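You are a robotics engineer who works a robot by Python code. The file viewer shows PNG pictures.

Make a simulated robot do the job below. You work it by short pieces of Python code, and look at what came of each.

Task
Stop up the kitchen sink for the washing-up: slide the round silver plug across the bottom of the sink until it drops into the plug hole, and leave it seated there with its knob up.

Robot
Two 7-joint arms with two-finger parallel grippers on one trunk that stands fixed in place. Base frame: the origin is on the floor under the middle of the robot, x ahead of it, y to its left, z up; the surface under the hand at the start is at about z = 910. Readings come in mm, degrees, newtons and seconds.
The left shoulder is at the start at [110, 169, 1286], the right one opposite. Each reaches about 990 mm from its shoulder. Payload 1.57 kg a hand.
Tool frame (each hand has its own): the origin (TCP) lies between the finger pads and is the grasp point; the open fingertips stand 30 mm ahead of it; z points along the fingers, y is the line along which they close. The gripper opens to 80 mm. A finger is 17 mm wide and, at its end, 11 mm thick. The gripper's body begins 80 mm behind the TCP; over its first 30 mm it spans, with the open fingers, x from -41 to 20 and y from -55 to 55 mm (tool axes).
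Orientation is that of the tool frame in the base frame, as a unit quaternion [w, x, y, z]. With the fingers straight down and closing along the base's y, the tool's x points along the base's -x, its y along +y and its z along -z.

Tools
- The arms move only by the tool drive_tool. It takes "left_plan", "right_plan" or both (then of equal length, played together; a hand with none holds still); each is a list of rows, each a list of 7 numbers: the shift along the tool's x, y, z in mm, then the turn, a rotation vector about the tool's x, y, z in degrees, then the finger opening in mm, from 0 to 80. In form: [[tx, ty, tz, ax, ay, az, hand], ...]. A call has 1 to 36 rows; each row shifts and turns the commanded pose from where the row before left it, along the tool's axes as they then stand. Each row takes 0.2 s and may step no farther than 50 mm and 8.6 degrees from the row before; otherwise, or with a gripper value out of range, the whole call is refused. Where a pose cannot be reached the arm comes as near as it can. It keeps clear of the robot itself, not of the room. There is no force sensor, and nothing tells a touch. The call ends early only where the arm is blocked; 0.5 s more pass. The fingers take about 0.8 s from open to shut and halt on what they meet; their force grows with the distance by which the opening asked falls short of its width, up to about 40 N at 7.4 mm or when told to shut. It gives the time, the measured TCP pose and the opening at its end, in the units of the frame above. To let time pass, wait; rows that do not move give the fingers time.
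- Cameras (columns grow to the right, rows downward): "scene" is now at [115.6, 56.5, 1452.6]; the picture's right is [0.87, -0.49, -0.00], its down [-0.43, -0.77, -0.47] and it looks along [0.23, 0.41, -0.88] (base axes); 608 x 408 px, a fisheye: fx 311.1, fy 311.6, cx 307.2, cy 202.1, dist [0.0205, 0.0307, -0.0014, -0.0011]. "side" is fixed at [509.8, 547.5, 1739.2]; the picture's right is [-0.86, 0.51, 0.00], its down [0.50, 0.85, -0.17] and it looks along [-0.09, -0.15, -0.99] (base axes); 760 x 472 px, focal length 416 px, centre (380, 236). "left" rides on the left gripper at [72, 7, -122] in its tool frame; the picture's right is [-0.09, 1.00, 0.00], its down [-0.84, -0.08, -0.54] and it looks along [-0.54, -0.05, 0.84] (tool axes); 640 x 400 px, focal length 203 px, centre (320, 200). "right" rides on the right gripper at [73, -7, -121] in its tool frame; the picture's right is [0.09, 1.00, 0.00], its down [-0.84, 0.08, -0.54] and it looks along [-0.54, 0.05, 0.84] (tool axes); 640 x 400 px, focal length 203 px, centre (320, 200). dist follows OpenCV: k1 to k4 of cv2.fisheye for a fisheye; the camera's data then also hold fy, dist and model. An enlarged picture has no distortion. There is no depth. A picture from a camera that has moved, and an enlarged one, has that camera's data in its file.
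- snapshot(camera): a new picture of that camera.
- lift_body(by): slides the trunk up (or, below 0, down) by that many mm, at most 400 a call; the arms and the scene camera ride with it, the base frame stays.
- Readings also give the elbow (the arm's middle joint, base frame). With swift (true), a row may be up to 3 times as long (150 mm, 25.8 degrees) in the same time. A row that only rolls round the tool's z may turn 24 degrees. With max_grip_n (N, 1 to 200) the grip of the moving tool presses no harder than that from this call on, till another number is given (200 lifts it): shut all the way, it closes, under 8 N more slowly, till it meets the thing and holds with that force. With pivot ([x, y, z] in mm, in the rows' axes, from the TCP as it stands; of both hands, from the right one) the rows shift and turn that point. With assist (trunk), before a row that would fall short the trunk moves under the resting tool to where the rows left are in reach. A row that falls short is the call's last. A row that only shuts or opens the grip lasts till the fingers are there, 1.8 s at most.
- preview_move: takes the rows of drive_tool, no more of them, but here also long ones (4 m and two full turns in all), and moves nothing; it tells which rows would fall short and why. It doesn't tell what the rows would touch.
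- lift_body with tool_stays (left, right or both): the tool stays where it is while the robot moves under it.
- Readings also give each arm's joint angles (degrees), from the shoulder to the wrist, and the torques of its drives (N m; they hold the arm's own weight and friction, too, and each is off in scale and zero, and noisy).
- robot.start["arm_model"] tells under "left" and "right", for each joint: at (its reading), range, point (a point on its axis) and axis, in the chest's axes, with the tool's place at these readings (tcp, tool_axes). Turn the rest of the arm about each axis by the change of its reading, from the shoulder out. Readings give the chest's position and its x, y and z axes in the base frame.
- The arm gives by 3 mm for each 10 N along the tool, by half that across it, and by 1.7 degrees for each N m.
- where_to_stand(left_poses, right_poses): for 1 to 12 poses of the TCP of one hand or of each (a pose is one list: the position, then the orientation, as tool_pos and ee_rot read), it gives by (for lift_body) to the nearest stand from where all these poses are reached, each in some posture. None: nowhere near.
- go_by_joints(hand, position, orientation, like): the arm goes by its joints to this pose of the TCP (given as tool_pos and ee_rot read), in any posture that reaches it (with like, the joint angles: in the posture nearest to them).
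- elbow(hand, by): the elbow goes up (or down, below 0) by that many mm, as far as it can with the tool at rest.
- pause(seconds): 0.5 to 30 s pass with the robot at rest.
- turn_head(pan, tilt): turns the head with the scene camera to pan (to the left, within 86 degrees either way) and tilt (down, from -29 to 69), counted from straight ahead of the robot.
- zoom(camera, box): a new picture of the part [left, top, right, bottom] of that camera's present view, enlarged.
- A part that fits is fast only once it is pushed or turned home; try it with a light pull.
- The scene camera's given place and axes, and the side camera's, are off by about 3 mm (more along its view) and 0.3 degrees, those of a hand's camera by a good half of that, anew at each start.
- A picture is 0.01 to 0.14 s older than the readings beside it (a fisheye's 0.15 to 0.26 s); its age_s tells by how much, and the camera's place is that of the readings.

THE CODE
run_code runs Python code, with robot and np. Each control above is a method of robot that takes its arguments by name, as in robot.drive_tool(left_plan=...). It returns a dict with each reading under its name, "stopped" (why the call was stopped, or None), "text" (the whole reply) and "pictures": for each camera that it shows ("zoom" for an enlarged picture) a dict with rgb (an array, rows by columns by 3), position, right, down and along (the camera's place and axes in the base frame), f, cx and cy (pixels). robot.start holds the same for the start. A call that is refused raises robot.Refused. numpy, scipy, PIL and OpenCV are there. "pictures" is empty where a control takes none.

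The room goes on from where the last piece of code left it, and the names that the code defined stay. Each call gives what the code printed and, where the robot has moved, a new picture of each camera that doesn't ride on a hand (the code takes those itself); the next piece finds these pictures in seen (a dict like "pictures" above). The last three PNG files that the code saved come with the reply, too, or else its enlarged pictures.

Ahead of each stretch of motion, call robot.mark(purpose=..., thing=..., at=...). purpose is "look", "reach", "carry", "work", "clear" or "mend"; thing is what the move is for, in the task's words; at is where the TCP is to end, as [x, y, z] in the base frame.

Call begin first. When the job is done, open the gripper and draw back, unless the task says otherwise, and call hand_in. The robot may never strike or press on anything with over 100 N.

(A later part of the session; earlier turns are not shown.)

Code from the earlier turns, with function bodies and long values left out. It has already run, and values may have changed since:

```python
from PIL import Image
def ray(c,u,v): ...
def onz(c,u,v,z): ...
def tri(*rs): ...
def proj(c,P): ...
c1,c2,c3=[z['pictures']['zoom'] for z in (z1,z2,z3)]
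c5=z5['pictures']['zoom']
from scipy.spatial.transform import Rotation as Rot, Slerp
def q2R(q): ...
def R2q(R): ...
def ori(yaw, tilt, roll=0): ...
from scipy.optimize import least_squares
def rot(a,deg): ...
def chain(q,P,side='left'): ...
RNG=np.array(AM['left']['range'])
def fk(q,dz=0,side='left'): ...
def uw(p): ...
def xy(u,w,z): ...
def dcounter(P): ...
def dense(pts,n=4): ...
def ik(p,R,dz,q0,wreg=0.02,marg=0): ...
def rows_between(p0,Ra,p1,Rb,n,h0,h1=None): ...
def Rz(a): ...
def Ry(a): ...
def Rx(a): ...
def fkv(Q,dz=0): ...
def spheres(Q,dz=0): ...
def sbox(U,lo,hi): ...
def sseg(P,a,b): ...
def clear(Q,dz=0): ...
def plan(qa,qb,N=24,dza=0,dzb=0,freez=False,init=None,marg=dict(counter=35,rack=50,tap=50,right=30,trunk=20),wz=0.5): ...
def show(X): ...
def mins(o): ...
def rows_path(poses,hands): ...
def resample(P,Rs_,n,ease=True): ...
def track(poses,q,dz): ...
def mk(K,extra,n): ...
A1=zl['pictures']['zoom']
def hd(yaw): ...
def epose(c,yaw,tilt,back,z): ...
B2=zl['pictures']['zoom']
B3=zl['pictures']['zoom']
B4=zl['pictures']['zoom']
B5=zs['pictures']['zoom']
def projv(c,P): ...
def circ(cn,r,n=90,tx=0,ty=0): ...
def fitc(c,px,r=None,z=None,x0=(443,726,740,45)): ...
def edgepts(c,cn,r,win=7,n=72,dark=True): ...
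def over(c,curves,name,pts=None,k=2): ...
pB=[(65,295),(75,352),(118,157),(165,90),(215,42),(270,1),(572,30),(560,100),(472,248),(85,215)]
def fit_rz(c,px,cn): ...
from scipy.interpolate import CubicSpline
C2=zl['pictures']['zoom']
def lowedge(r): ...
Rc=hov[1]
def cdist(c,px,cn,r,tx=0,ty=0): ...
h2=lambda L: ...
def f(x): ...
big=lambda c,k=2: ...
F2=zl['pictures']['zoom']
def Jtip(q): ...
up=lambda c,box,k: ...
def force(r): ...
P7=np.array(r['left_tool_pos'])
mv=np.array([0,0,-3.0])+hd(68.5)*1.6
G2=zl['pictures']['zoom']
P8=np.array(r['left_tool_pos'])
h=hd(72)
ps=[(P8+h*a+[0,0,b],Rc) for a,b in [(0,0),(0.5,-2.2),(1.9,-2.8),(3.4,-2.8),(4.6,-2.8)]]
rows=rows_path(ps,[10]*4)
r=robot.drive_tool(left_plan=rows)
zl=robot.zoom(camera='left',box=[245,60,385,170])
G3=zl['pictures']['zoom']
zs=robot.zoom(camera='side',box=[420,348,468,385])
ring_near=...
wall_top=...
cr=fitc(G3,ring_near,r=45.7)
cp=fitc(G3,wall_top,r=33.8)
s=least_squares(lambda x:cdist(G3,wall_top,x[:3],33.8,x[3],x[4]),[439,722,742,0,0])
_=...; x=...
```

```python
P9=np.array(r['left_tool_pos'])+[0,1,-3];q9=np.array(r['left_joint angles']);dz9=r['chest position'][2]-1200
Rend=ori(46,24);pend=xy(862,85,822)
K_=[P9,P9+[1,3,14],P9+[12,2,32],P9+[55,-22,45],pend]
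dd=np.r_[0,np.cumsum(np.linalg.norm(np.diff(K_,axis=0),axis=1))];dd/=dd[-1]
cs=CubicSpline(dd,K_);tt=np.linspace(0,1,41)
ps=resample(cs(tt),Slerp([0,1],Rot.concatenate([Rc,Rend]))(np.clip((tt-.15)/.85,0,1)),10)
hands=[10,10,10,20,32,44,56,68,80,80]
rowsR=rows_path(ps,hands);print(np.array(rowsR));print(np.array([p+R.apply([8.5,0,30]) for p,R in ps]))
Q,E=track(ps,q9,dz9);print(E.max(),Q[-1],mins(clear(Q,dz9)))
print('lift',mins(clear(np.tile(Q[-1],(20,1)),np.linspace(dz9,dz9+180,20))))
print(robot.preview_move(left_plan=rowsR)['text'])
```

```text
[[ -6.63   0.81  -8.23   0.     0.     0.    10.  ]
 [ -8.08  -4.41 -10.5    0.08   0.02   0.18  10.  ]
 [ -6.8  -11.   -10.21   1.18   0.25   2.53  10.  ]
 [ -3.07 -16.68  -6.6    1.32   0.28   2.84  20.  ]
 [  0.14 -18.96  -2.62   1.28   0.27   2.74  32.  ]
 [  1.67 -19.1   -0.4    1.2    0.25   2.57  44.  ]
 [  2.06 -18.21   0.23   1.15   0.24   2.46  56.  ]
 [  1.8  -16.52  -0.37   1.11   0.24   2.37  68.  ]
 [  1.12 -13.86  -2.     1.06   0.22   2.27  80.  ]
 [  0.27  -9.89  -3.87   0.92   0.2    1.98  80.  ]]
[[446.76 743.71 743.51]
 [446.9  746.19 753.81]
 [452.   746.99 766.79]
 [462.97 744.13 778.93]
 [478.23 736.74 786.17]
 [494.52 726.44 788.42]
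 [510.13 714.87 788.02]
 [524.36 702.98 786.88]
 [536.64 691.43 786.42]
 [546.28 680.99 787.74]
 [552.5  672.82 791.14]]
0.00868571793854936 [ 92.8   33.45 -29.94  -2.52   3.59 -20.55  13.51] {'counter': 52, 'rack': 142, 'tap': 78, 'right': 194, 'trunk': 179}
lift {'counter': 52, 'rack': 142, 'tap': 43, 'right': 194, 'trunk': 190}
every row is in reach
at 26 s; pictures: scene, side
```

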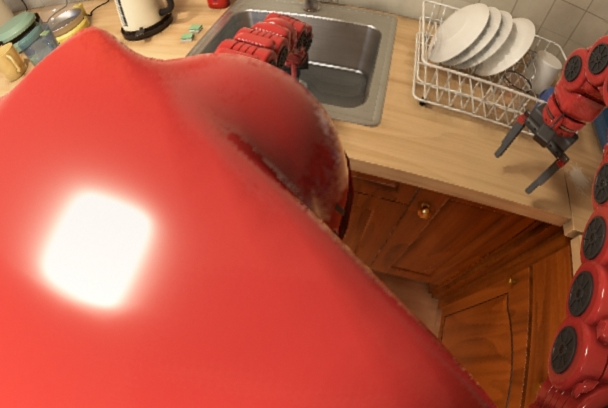

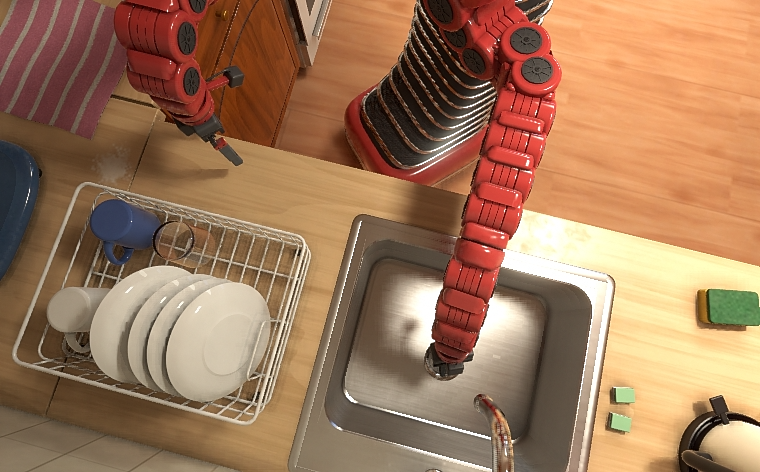

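```python
robot.mark(purpose='clear',thing='plug',at=[float(x) for x in pend])
r=robot.drive_tool(left_plan=rowsR);print(r['text'])
zs=robot.zoom(camera='side',box=[410,328,478,392]);H1=zs['pictures']['zoom']
zl=robot.zoom(camera='left',box=[380,0,570,130]);H2=zl['pictures']['zoom']
qn=np.array(r['left_joint angles']);dzn=r['chest position'][2]-1200
print('lift',mins(clear(np.tile(qn,(20,1)),np.linspace(dzn,dzn+180,20))))
```

```text
time_s: 28.5
left_tool_pos: [552.1, 670.7, 821.3]
left_ee_rot: [0.189, -0.385, 0.9, 0.081]
left_opening: 79.9
left_joint angles: [93.3, 31.1, -29.7, 0.1, -2.4, -23.0, 13.4]
left_joint torques: [0.56, 10.97, 0.53, 3.34, -0.17, 0.28, -0.03]
left_elbow: [321.1, 486.6, 1078.2]
right_tool_pos: [602.6, 119.7, 989.9]
right_ee_rot: [-0.001, 0.0, 1.0, -0.001]
right_opening: 80.1
right_joint angles: [3.1, 37.6, -20.7, 3.3, 17.0, -39.8, 44.6]
right_joint torques: [1.44, 13.05, 3.07, 3.33, -0.12, -0.08, 0.04]
right_elbow: [464.7, -16.8, 1205.6]
left joints allow a turn about the tool's z of: [180.0, -170.0]
trunk travel left (down, up): [-544.0, 346.0]
chest position: [2.8, 1.8, 1138.8]
chest axes: [[1.0, 0.0, -0.0029], [0.0, 1.0, -0.0019], [0.0029, 0.0019, 1.0]]
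head pan, tilt: [60.8, 61.9]
lift {'counter': 53, 'rack': 143, 'tap': 41, 'right': 194, 'trunk': 187}
at 28 s; pictures: scene, side, 108_zoom.png, 109_zoom.png
```

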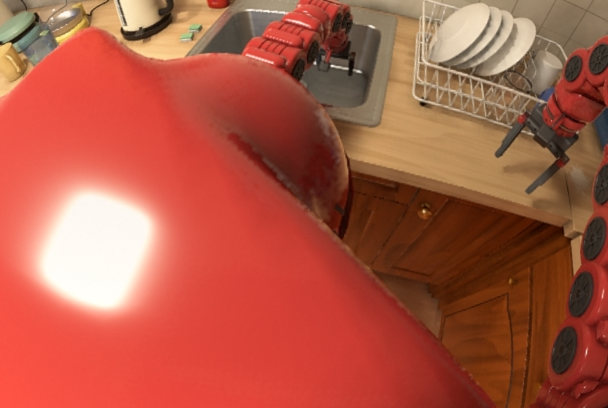

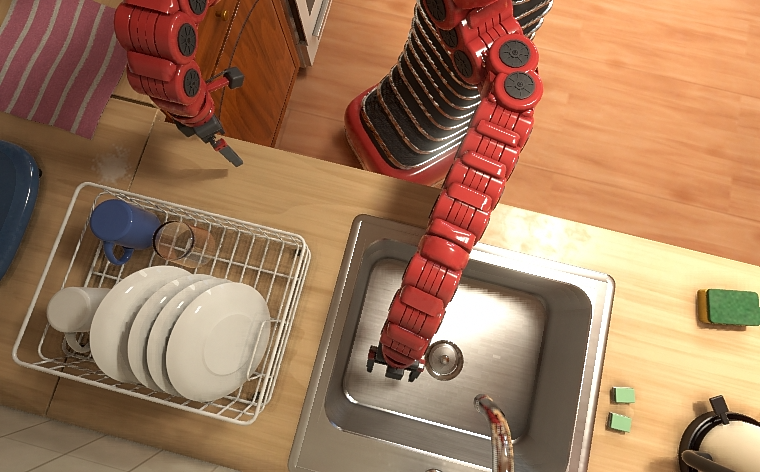

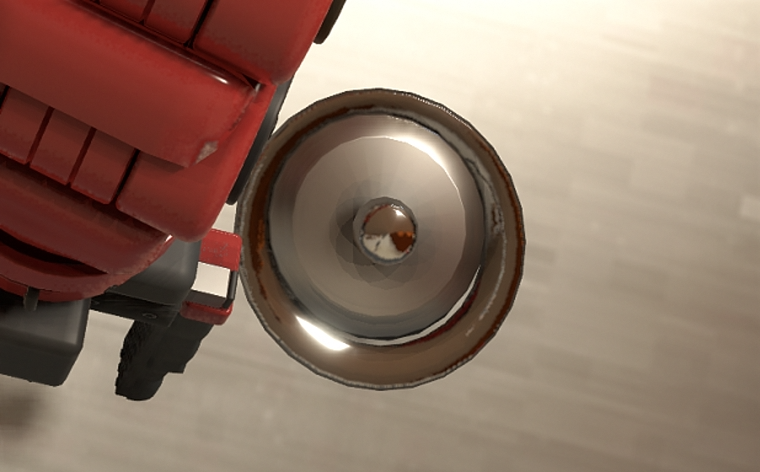

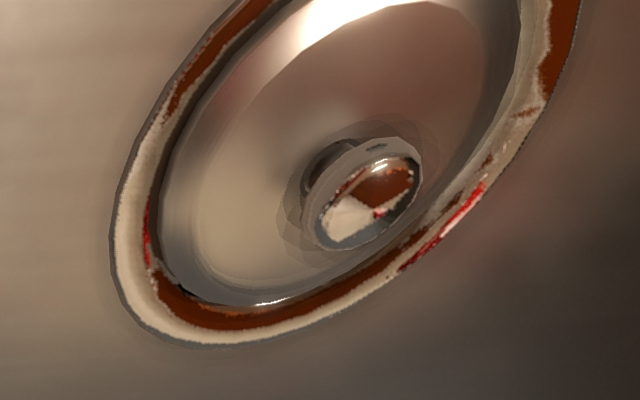

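```python
zs=robot.zoom(camera='side',box=[421,337,467,383]);H3=zs['pictures']['zoom'];print(zs['text'])
Image.fromarray(up(H3,(130,0,630,472),2.5)).save('H3b.png')
Image.fromarray(up(c5,(190,70,550,430),3)).save('c5b.png')
Image.fromarray(big(H2)).save('H2b.png')
print(H2['position'],B2['position'])
```

```text
10.26 times; it has an f, cx and cy of its own
[467.3 592.4 902.9] [451.9 588.7 895.3]
at 28 s; pictures: H3b.png, c5b.png, H2b.png
```

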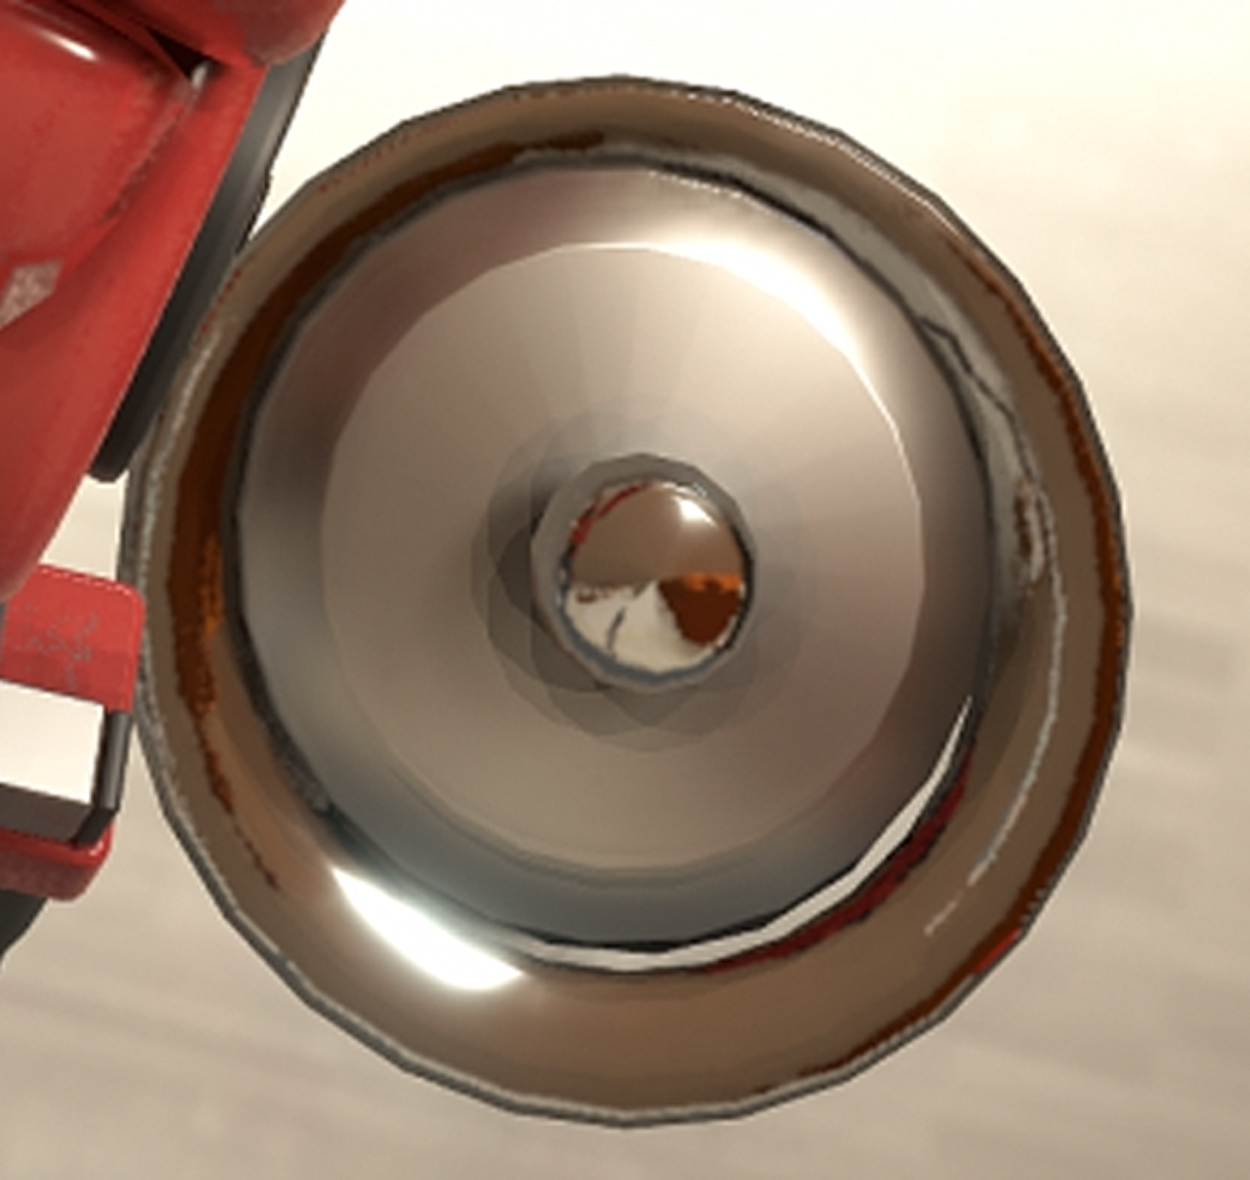

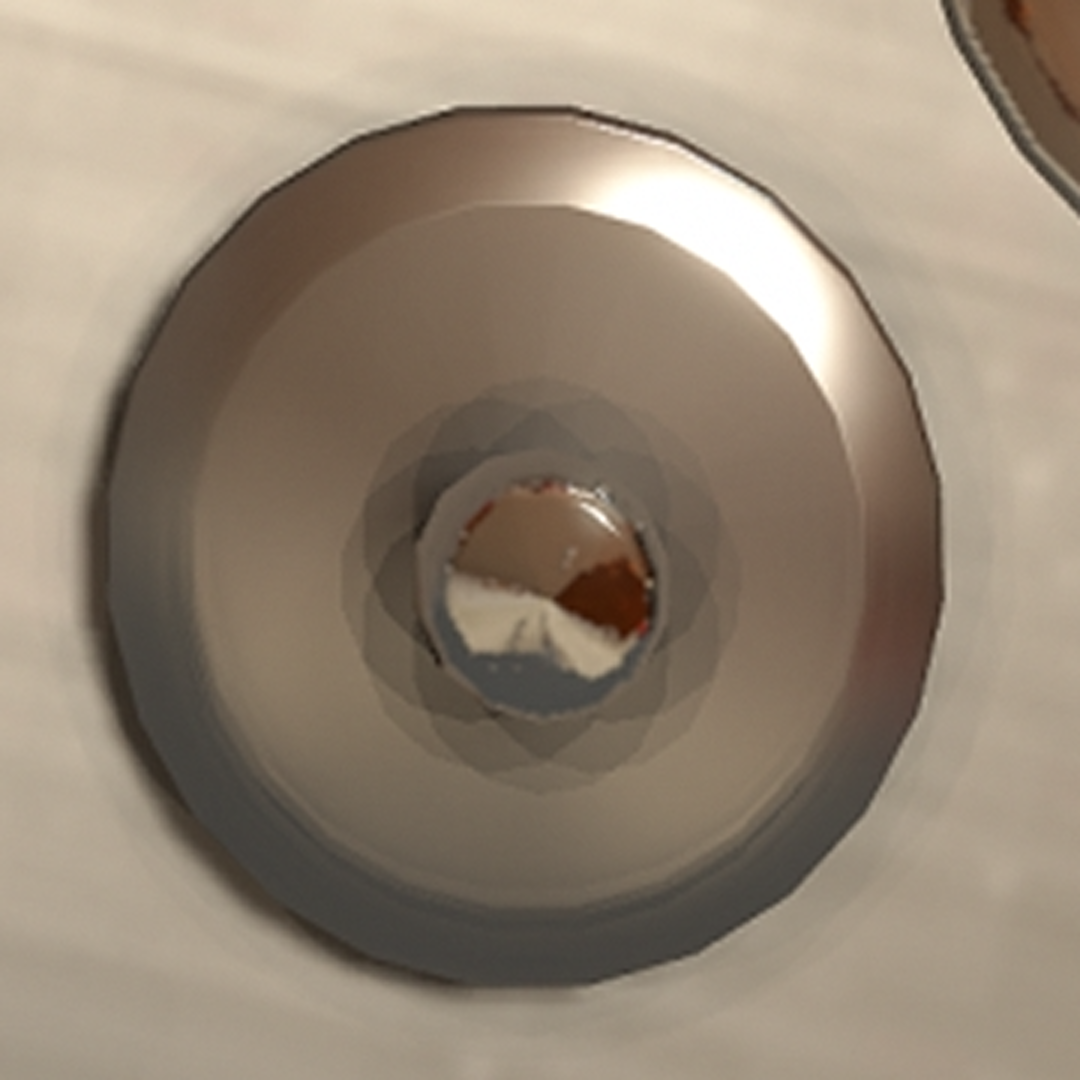

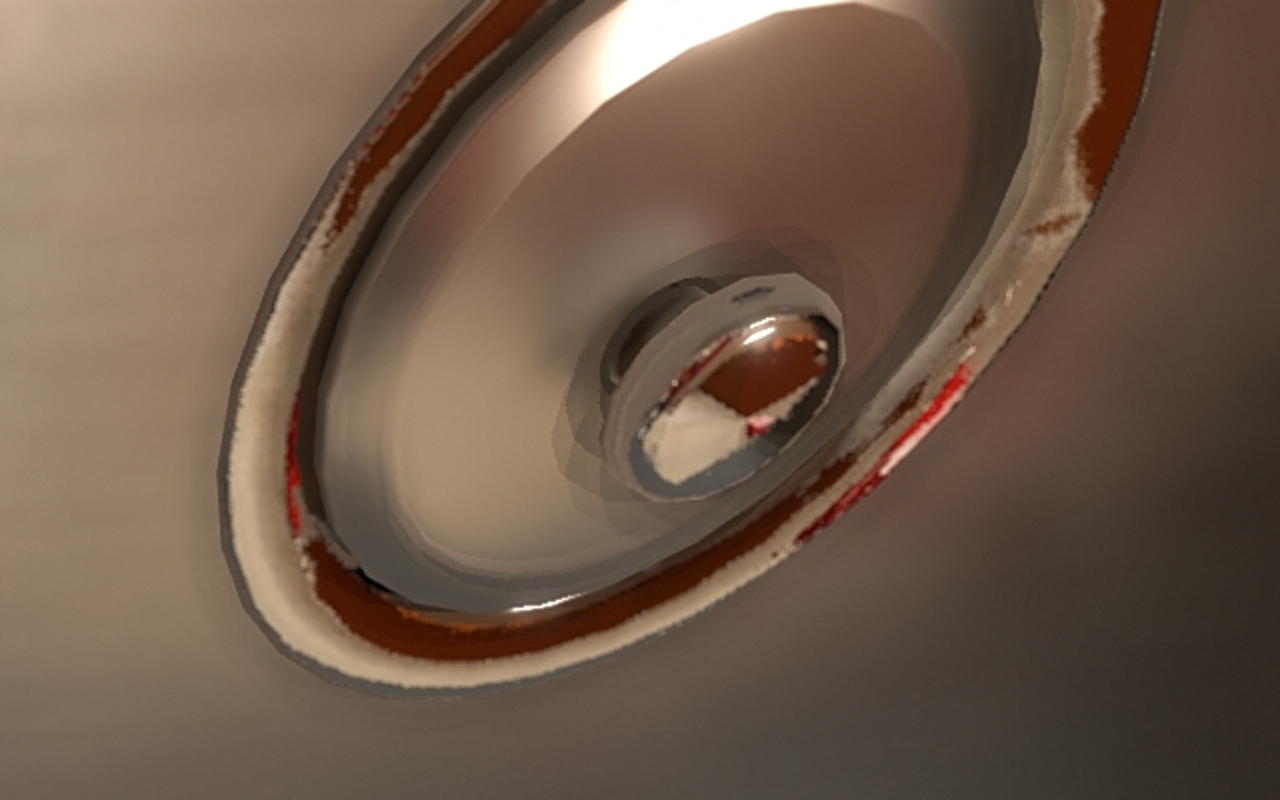

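```python
ringS=np.array([443.6,725.7,740.])
def reltri(ch,uvh,ringh,cs_,uvs):
    p,d=ray(ch,*uvh);p2,d2=ray(cs_,*uvs);x,e=tri((p-ringh,d),(p2-ringS,d2));return x,np.round(e,2)
rH=fitc(H2,h2([(218,470),(232,385),(272,275),(335,165),(420,52),(475,0),(222,555),(250,620),(320,675),(420,698),(560,682),(700,620),(850,510),(1000,355),(1100,205),(1150,70),(1163,0)]),r=45.7);print(rH)
print('now',reltri(H2,(724.5/2,387.5/2),rH[0][:3],H3,(130+645/2.5,572.5/2.5)))
rH1=fitc(H2,h2([(218,470),(232,385),(272,275),(335,165),(420,52),(475,0),(222,555),(1163,0),(1150,70)]),r=45.7);print(rH1)
print('now, near edge',reltri(H2,(724.5/2,387.5/2),rH1[0][:3],H3,(130+645/2.5,572.5/2.5)))
rB=fitc(B4,pB,r=45.7);print(rB)
print('overlap B',reltri(B3,(494.5,202.5),rB[0][:3],B5,(418,290)))
print('overlap C',reltri(C2,(662/2,689/2),np.array([438.39,721.94,739.3]),B5,(418,290)))
print('F (after push)',reltri(F2,(643.5/2,601/2),np.array([439.38,722.29,740.39]),H3,(130+645/2.5,572.5/2.5)))
print('G3',reltri(G3,(641/2,689/2),cr[0][:3],H3,(130+645/2.5,572.5/2.5)))
for rz in (740.35,):
  print('start A1',reltri(A1,(220+418/4,10+1262/4),np.array([439.4,725.8,rz]),c5,(190+542.5/3,70+583.5/3)))
Image.fromarray(up(B5,(230,20,560,420),3)).save('B5b.png')
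```

```text
(array([438.62, 722.24, 740.08,  45.7 ]), np.float64(0.7355983666334609))
now (array([-1.7 , -4.62, 20.83]), array([0.25, 0.25]))
(array([438.78, 722.4 , 739.79,  45.7 ]), np.float64(0.24690129454863552))
now, near edge (array([-1.78, -4.67, 21.03]), array([0.35, 0.35]))
(array([439.34, 723.84, 739.03,  45.7 ]), np.float64(0.35892940758292724))
overlap B (array([ 8.98, 23.99, 20.73]), array([0.36, 0.36]))
overlap C (array([ 9.21, 23.86, 22.15]), array([0.28, 0.28]))
F (after push) (array([-1.37, -4.58, 20.47]), array([0.14, 0.14]))
G3 (array([-1.41, -4.64, 21.12]), array([0.03, 0.03]))
start A1 (array([95.93,  9.72, 21.05]), array([0.06, 0.06]))
at 28 s; pictures: B5b.png
```

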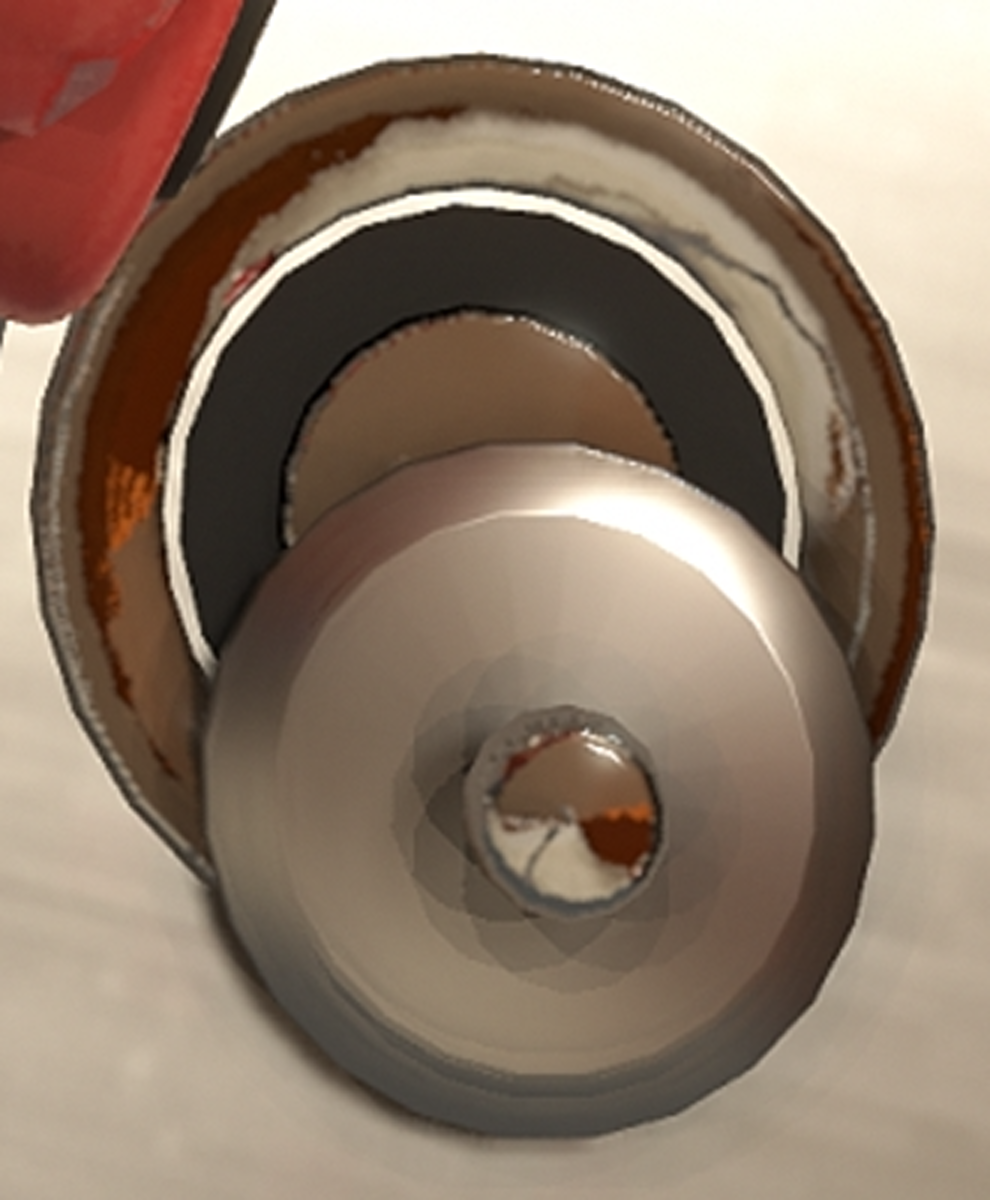

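```python
ringH=np.array([439.3,722.7,740.]);plg=ringH[:2]+[-1.7,-4.6]
def fpose(c,yaw,tilt,back,z):   # front edge of the fingertips, 'back' mm before c
    R=ori(yaw,tilt);t=np.array([c[0],c[1],0])-hd(yaw)*back+[0,0,z]
    return t-R.apply([-8.5,0,30]),R
cur=(np.array(r['left_tool_pos']),q2R(r['left_ee_rot']))
def approach(yaw,t):
    e_=fpose(plg,yaw,t,16,758.5);a=fpose(plg,yaw,t,21,772);b=a[0]+np.array([30,-12,17])
    K_=[cur[0],b,a[0],e_[0]];dd=np.r_[0,np.cumsum(np.linalg.norm(np.diff(K_,axis=0),axis=1))];dd/=dd[-1]
    tt=np.linspace(0,1,61);P_=CubicSpline(dd,K_,bc_type='natural')(tt)
    return resample(P_,Slerp([0,1],Rot.concatenate([cur[1],e_[1]]))(np.clip(tt/.85,0,1)),11)
for yaw,t in [(69,14),(69,17),(69,20),(69,23)]:
    ps=approach(yaw,t);ps2=ps+[fpose(plg,yaw,t,4,758.5)]
    Q,E=track(ps2,qn,dzn);o=clear(Q,dzn)
    print(yaw,t,'e',E.max().round(1),Q[-2],'arm-counter',o['counter'][:,:15].min().round(),'hand',o['counter'][:,15:].min().round(),'tap',o['tap'].min().round())
    print('   ',robot.preview_move(left_plan=rows_path(ps2,[10]*len(ps2)))['text'])
ps=approach(69,17);print(np.array([np.r_[p+R.apply([-8.5,0,30]),np.linalg.norm((p+R.apply([-8.5,0,30]))[:2]-plg)] for p,R in ps]))
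```

```text
69 14 e 0.8 [104.38  35.02 -33.01  -4.67   7.26 -21.81  29.06] arm-counter 84.0 hand 45.0 tap 85.0
    every row is in reach
69 17 e 8.3 [106.81  37.   -36.    -6.27  12.12 -19.24  30.3 ] arm-counter 84.0 hand 43.0 tap 95.0
    every row is in reach
69 20 e 0.6 [ 98.96  16.89 -33.8   12.8  -44.54 -32.35   9.53] arm-counter -12.0 hand 33.0 tap 101.0
    every row is in reach
69 23 e 0.5 [ 95.94  14.93 -34.05  14.86 -50.32 -31.73   4.86] arm-counter -21.0 hand 27.0 tap 101.0
    every row is in reach
[[565.81 685.06 797.26 132.39]
 [556.15 684.07 797.34 123.33]
 [543.54 682.87 797.37 111.65]
 [528.62 681.8  797.15  97.99]
 [512.03 681.31 796.39  83.02]
 [494.51 681.86 794.84  67.46]
 [476.89 683.74 792.35  52.19]
 [459.99 686.88 789.04  38.42]
 [444.64 690.99 784.66  28.01]
 [432.73 695.87 777.44  22.75]
 [430.05 700.36 767.05  19.28]
 [431.87 703.16 758.5   16.  ]]
at 28 s; pictures: scene, side
```

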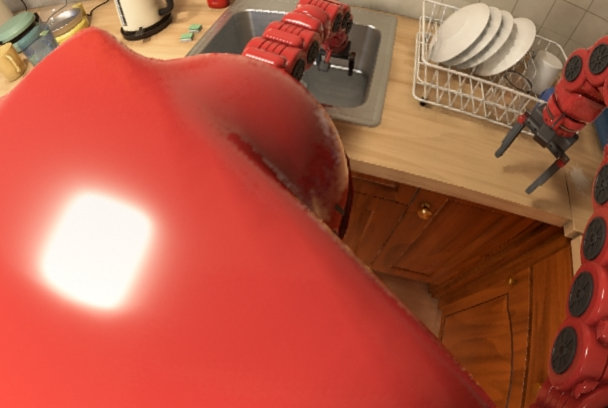

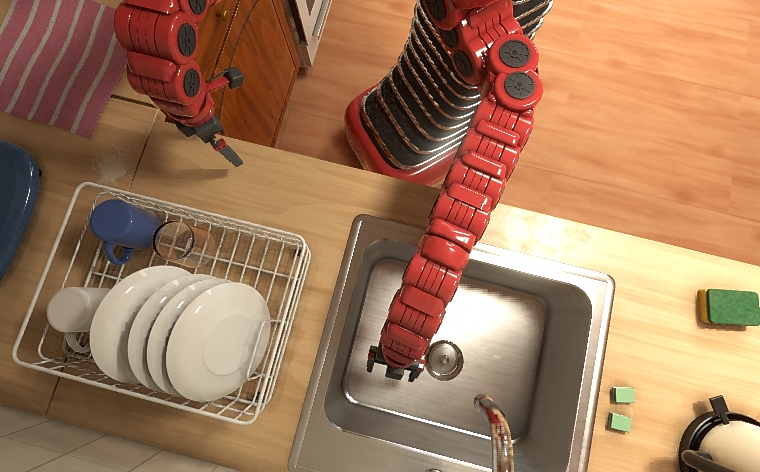

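```python
def approach(yaw,t):
    e_=fpose(plg,yaw,t,16,758.5);a=fpose(plg,yaw,t,20,772);b=a[0]+np.array([32,-6,17])
    K_=[cur[0],b,a[0],e_[0]];dd=np.r_[0,np.cumsum(np.linalg.norm(np.diff(K_,axis=0),axis=1))];dd/=dd[-1]
    tt=np.linspace(0,1,61);P_=CubicSpline(dd,K_,bc_type='natural')(tt)
    return resample(P_,Slerp([0,1],Rot.concatenate([cur[1],e_[1]]))(np.clip(tt/.75,0,1)),11)
def ikj4(p,R,dz,q0,j4):
    def f(q):
        pts_,Rr=fkv(q,dz)
        return np.r_[pts_[0,-1]-p,np.degrees(Rot.from_matrix(Rr[0].T@R).as_rotvec())*4,(q[3]-j4)*3]
    s=least_squares(f,np.clip(q0,RNG[:,0]+.01,RNG[:,1]-.01),bounds=(RNG[:,0],RNG[:,1]),max_nfev=80);return s.x,np.linalg.norm(s.fun)
for yaw,t in [(69,4),(69,7),(69,10),(69,12)]:
    ps=approach(yaw,t);ps2=ps+[fpose(plg,yaw,t,4,758.5)]
    Q,E=track(ps2,qn,dzn);o=clear(Q,dzn)
    print(yaw,t,'e',E.max().round(1),Q[-2],'arm-counter',o['counter'][:,:15].min().round(),'hand',o['counter'][:,15:].min().round(),'tap',o['tap'].min().round(),'minJ3',Q[:,2].min().round())
    q=Q[-2];out=[]
    for j4 in (-3,0,3,6,9):
        q,e=ikj4(ps[-1][0],ps[-1][1].as_matrix(),dzn,q,j4);oo=clear(q,dzn);out.append((j4,round(float(e),1),int(q[2]),int(oo['counter'][:,:15].min()),int(oo['tap'].min())))
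    print('    (J4,err,J3,counter,tap)',out)
    print('   ',robot.preview_move(left_plan=rows_path(ps2,[10]*len(ps2)))['text'])
```

```text
69 4 e 0.1 [ 86.25  31.53 -19.03  -1.13   1.53 -28.42  20.76] arm-counter 84.0 hand 54.0 tap 41.0 minJ3 -30.0
    (J4,err,J3,counter,tap) [(-3, 0.0, -18, 120, 52), (0, 0.0, -19, 96, 54), (3, 0.0, -18, 72, 57), (6, 0.0, -16, 49, 59), (9, 0.0, -11, 27, 61)]
    every row is in reach
69 7 e 0.0 [ 93.91  31.54 -24.38  -1.09   0.74 -27.38  23.9 ] arm-counter 84.0 hand 54.0 tap 55.0 minJ3 -30.0
    (J4,err,J3,counter,tap) [(-3, 0.0, -23, 119, 65), (0, 0.0, -24, 96, 67), (3, 0.0, -24, 71, 69), (6, 0.0, -22, 48, 72), (9, 0.0, -19, 26, 74)]
    every row is in reach
69 10 e 0.0 [100.26  31.45 -28.78  -1.02  -0.67 -26.39  26.61] arm-counter 84.0 hand 54.0 tap 69.0 minJ3 -30.0
    (J4,err,J3,counter,tap) [(-3, 0.0, -28, 110, 78), (0, 0.0, -28, 95, 80), (3, 0.0, -28, 69, 83), (6, 0.0, -27, 45, 85), (9, 0.0, -24, 24, 88)]
    every row is in reach
69 12 e 0.0 [104.03  31.38 -31.38  -0.98  -1.88 -25.74  28.27] arm-counter 84.0 hand 51.0 tap 78.0 minJ3 -33.0
    (J4,err,J3,counter,tap) [(-3, 0.0, -31, 104, 87), (0, 0.0, -31, 93, 89), (3, 0.0, -31, 66, 92), (6, 0.0, -30, 42, 94), (9, 0.0, -27, 20, 97)]
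    every row is in reach
at 28 s; pictures: scene, side
```

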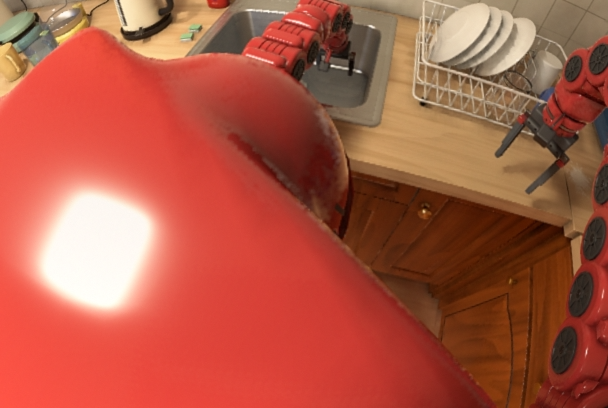

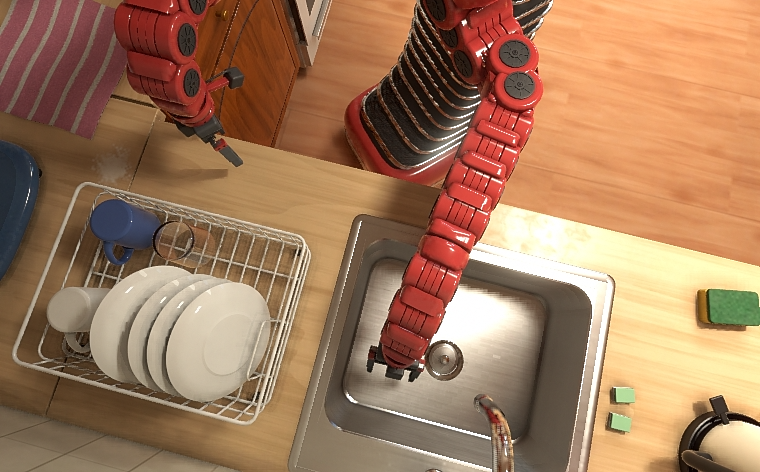

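```python
def approach(yaw,t):
    e_=fpose(plg,yaw,t,16,755.5);a=fpose(plg,yaw,t,20,771);b=a[0]+np.array([32,-6,17])
    K_=[cur[0],b,a[0],e_[0]];dd=np.r_[0,np.cumsum(np.linalg.norm(np.diff(K_,axis=0),axis=1))];dd/=dd[-1]
    tt=np.linspace(0,1,61);P_=CubicSpline(dd,K_,bc_type='natural')(tt)
    return resample(P_,Slerp([0,1],Rot.concatenate([cur[1],e_[1]]))(np.clip(tt/.75,0,1)),11)
ps=approach(69.5,8);Rm=ps[-1][1]
rows=rows_path(ps,[66,52,38,24,10,1,1,1,1,1,1])
pv=robot.preview_move(left_plan=rows)['text'];print(pv);assert 'every row' in pv
robot.mark(purpose='mend',thing='plug',at=[float(x) for x in ps[-1][0]])
r=robot.drive_tool(left_plan=rows);print(r['text']);print(ps[-1][0])
def frontedge(r): return np.array(r['left_tool_pos'])+q2R(r['left_ee_rot']).apply([-8.5,0,30])
print(frontedge(r),mins(clear(np.array(r['left_joint angles']),r['chest position'][2]-1200)))
t_free=np.array(r['left_joint torques'])
zl=robot.zoom(camera='left',box=[245,110,385,220]);M1=zl['pictures']['zoom']
Image.fromarray(big(M1)).save('M1.png')
```

```text
every row is in reach
time_s: 31.9
left_tool_pos: [426.1, 692.1, 784.1]
left_ee_rot: [0.058, -0.568, 0.82, 0.039]
left_opening: 0.0
left_joint angles: [97.0, 31.8, -26.3, -1.1, 1.0, -27.2, 25.1]
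left_joint torques: [-0.29, 11.84, 0.93, 2.86, -0.21, 0.16, -0.11]
left_elbow: [276.8, 523.9, 1072.2]
right_tool_pos: [602.4, 119.1, 987.7]
right_ee_rot: [-0.001, 0.0, 1.0, 0.0]
right_opening: 80.1
right_joint angles: [2.6, 37.7, -20.3, 3.3, 17.2, -40.0, 44.4]
right_joint torques: [0.85, 13.19, 3.3, 3.88, -0.01, -0.09, -0.01]
right_elbow: [461.1, -17.9, 1203.0]
left joints allow a turn about the tool's z of: [190.0, -160.0]
trunk travel left (down, up): [-546.0, 344.0]
chest position: [2.9, 2.7, 1133.9]
chest axes: [[1.0, 0.0, -0.0027], [0.0, 1.0, -0.0019], [0.0027, 0.0019, 1.0]]
head pan, tilt: [60.8, 61.9]
[427.59 691.32 784.03]
[430.58 703.88 755.58] {'counter': 60, 'rack': 242, 'tap': 71, 'right': 194, 'trunk': 185}
at 32 s; pictures: scene, side, M1.png
```

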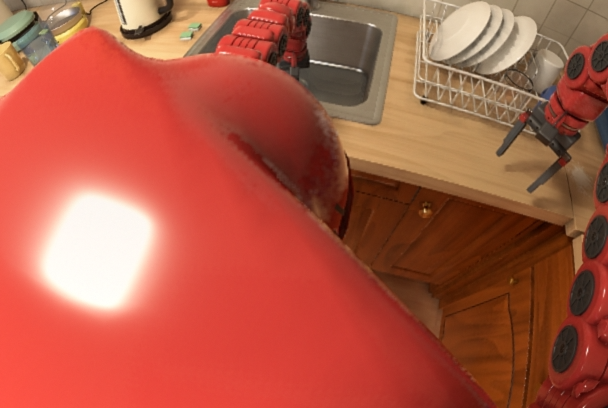

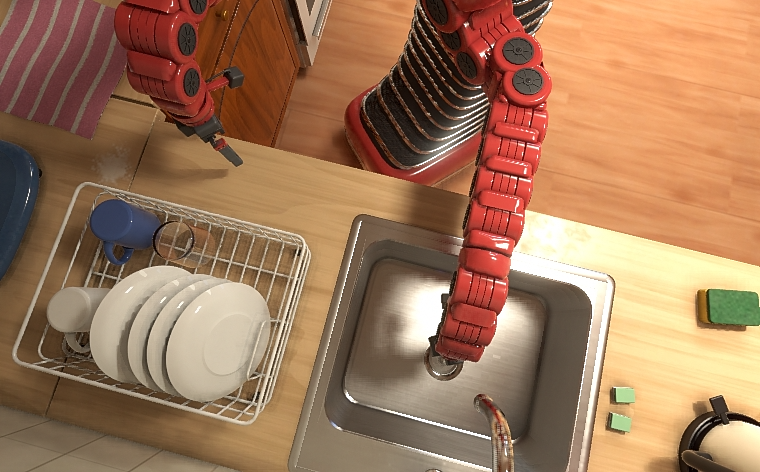

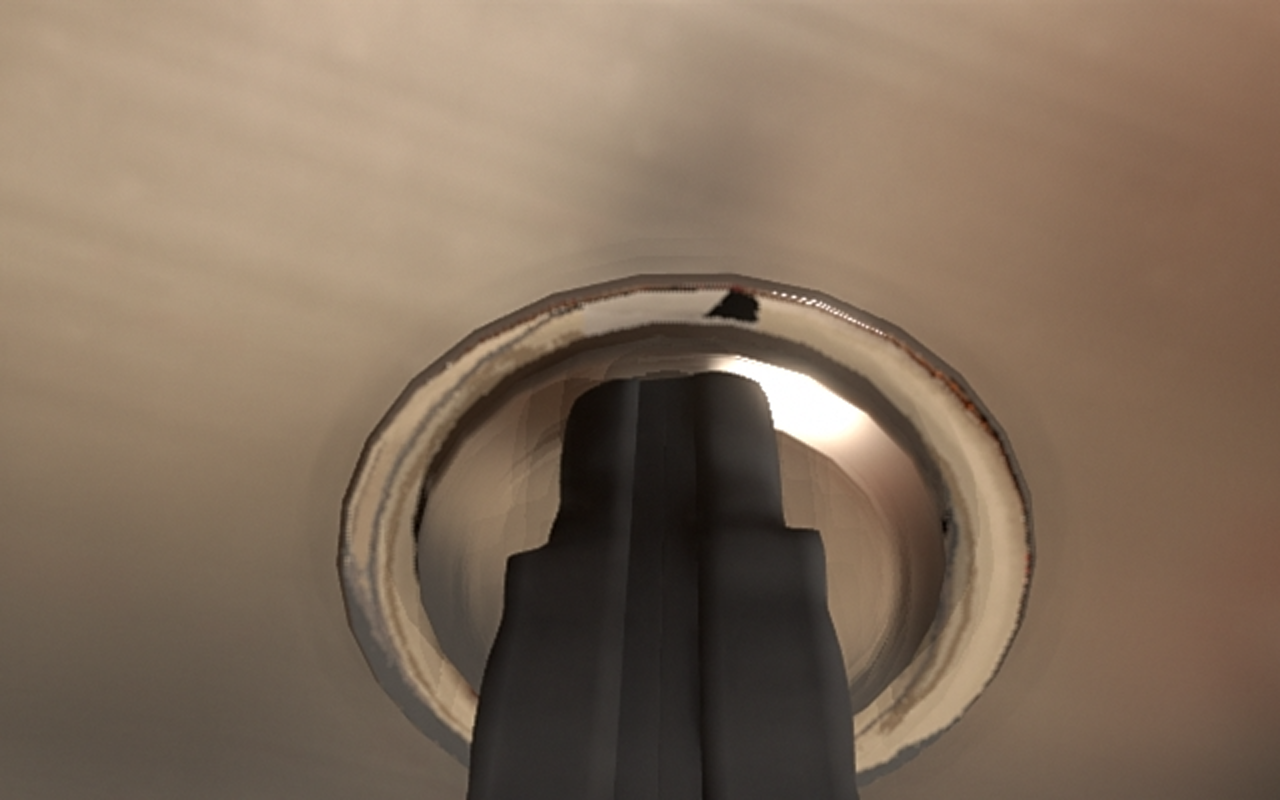

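```python
zs=robot.zoom(camera='side',box=[421,337,467,383]);N0=zs['pictures']['zoom']
Pm=np.array(r['left_tool_pos']);h=hd(69.7)
print('gap',(plg-frontedge(r)[:2])@h[:2]-9.7)
ps=resample([Pm,Pm+h*7.5],Rot.concatenate([Rm,Rm]),5)
robot.mark(purpose='mend',thing='plug',at=[float(x) for x in Pm+h*10.5])
r=robot.drive_tool(left_plan=rows_path(ps,[1]*5));print(r['left_tool_pos'],r['left_joint torques'],r['stopped'],frontedge(r),force(r))
zs=robot.zoom(camera='side',box=[421,337,467,383]);N1=zs['pictures']['zoom']
Image.fromarray(np.hstack([up(c,(130,0,630,472),1.5) for c in (N0,N1)])).save('N.png')
zl=robot.zoom(camera='left',box=[245,110,385,220]);M2=zl['pictures']['zoom']
Image.fromarray(big(M2)).save('M2.png')
```

```text
gap 6.075237143097418
[428.6, 700.3, 782.2] [0.41, 12.88, 0.38, 3.59, 0.0, 0.0, -0.04] None [433.08 712.08 753.68] [ 0.11  0.53 -1.08]
at 34 s; pictures: scene, side, N.png, M2.png
```

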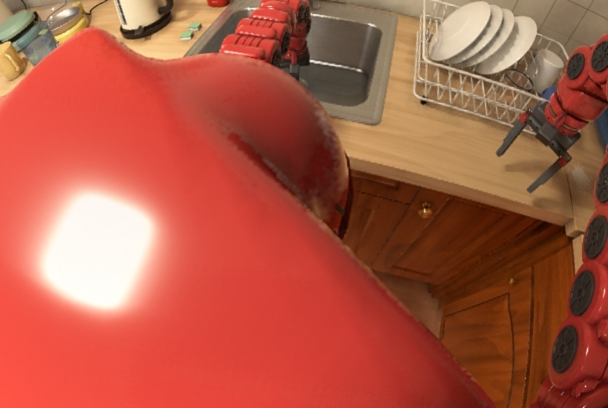

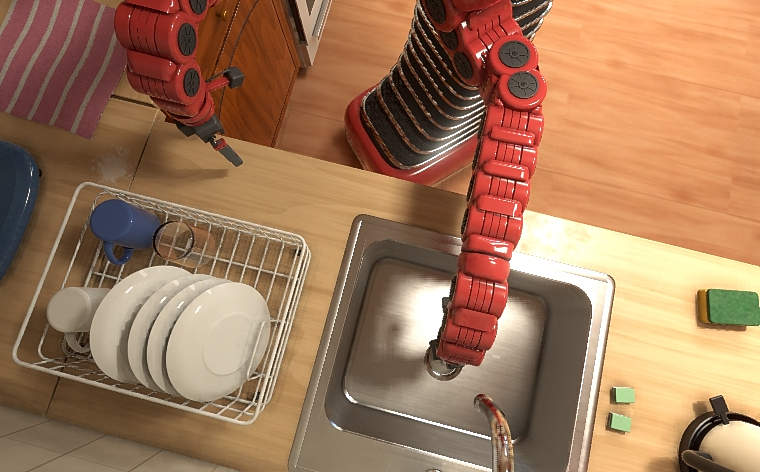

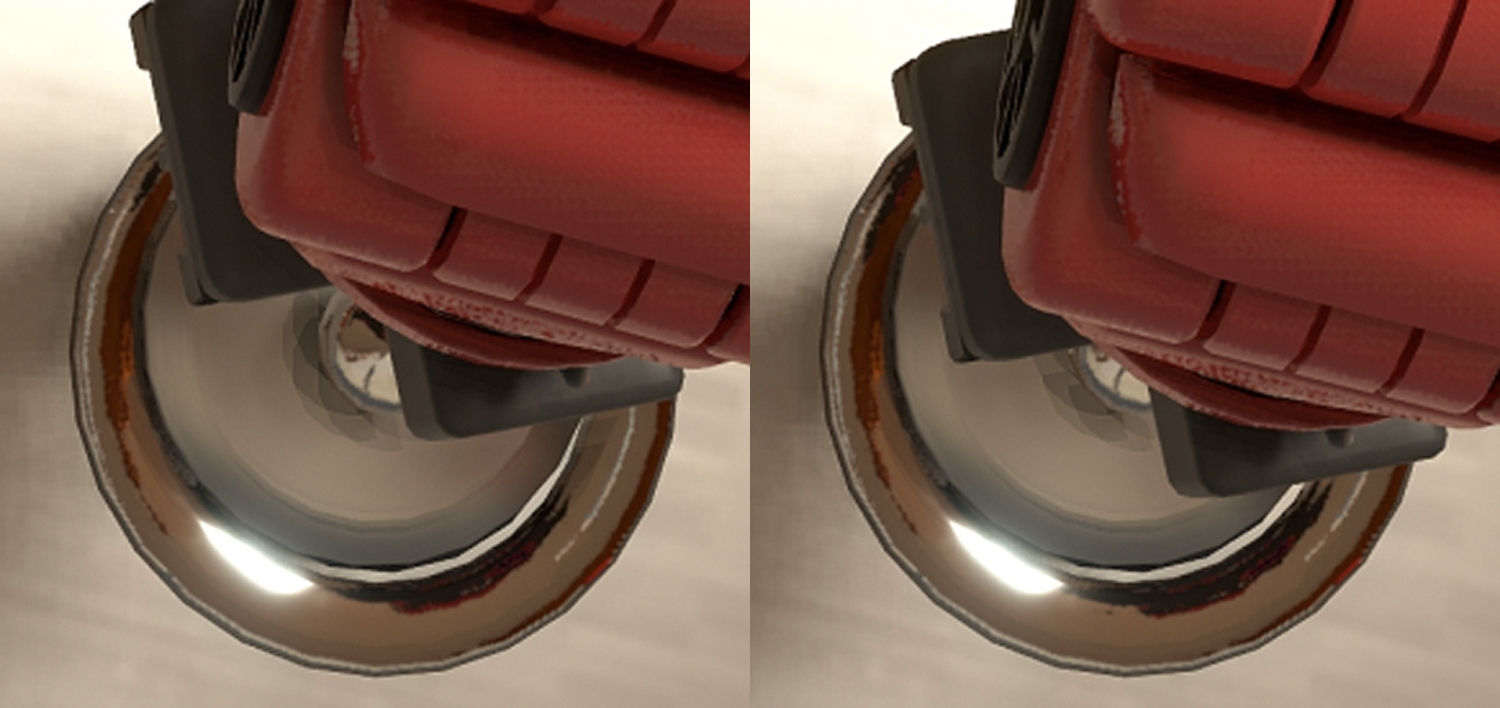

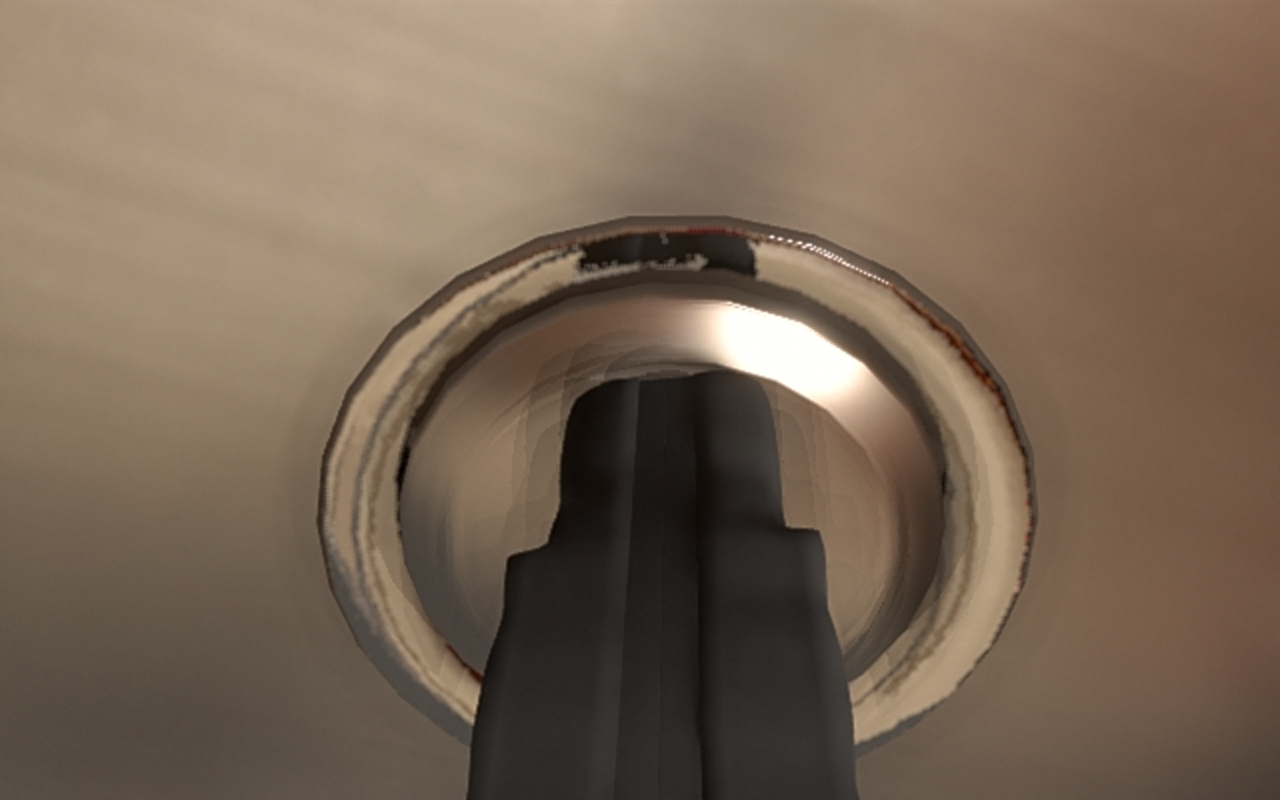

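```python
Pm=np.array(r['left_tool_pos'])
ps=resample([Pm,Pm+h*4.5],Rot.concatenate([Rm,Rm]),4)
r=robot.drive_tool(left_plan=rows_path(ps,[1]*4));print(r['left_tool_pos'],r['left_joint torques'],r['stopped'],frontedge(r),force(r))
zs=robot.zoom(camera='side',box=[421,337,467,383]);N2=zs['pictures']['zoom']
Image.fromarray(np.hstack([up(c,(130,0,630,472),1.5) for c in (N1,N2)])).save('N.png')
zl=robot.zoom(camera='left',box=[245,110,385,220]);M3=zl['pictures']['zoom']
Image.fromarray(big(M3)).save('M3.png')
```

```text
[430.0, 704.3, 782.8] [-0.33, 13.24, 0.51, 3.11, -0.21, 0.21, -0.09] None [434.48 716.08 754.28] [ 0.01  0.15 -0.71]
at 35 s; pictures: scene, side, N.png, M3.png
```

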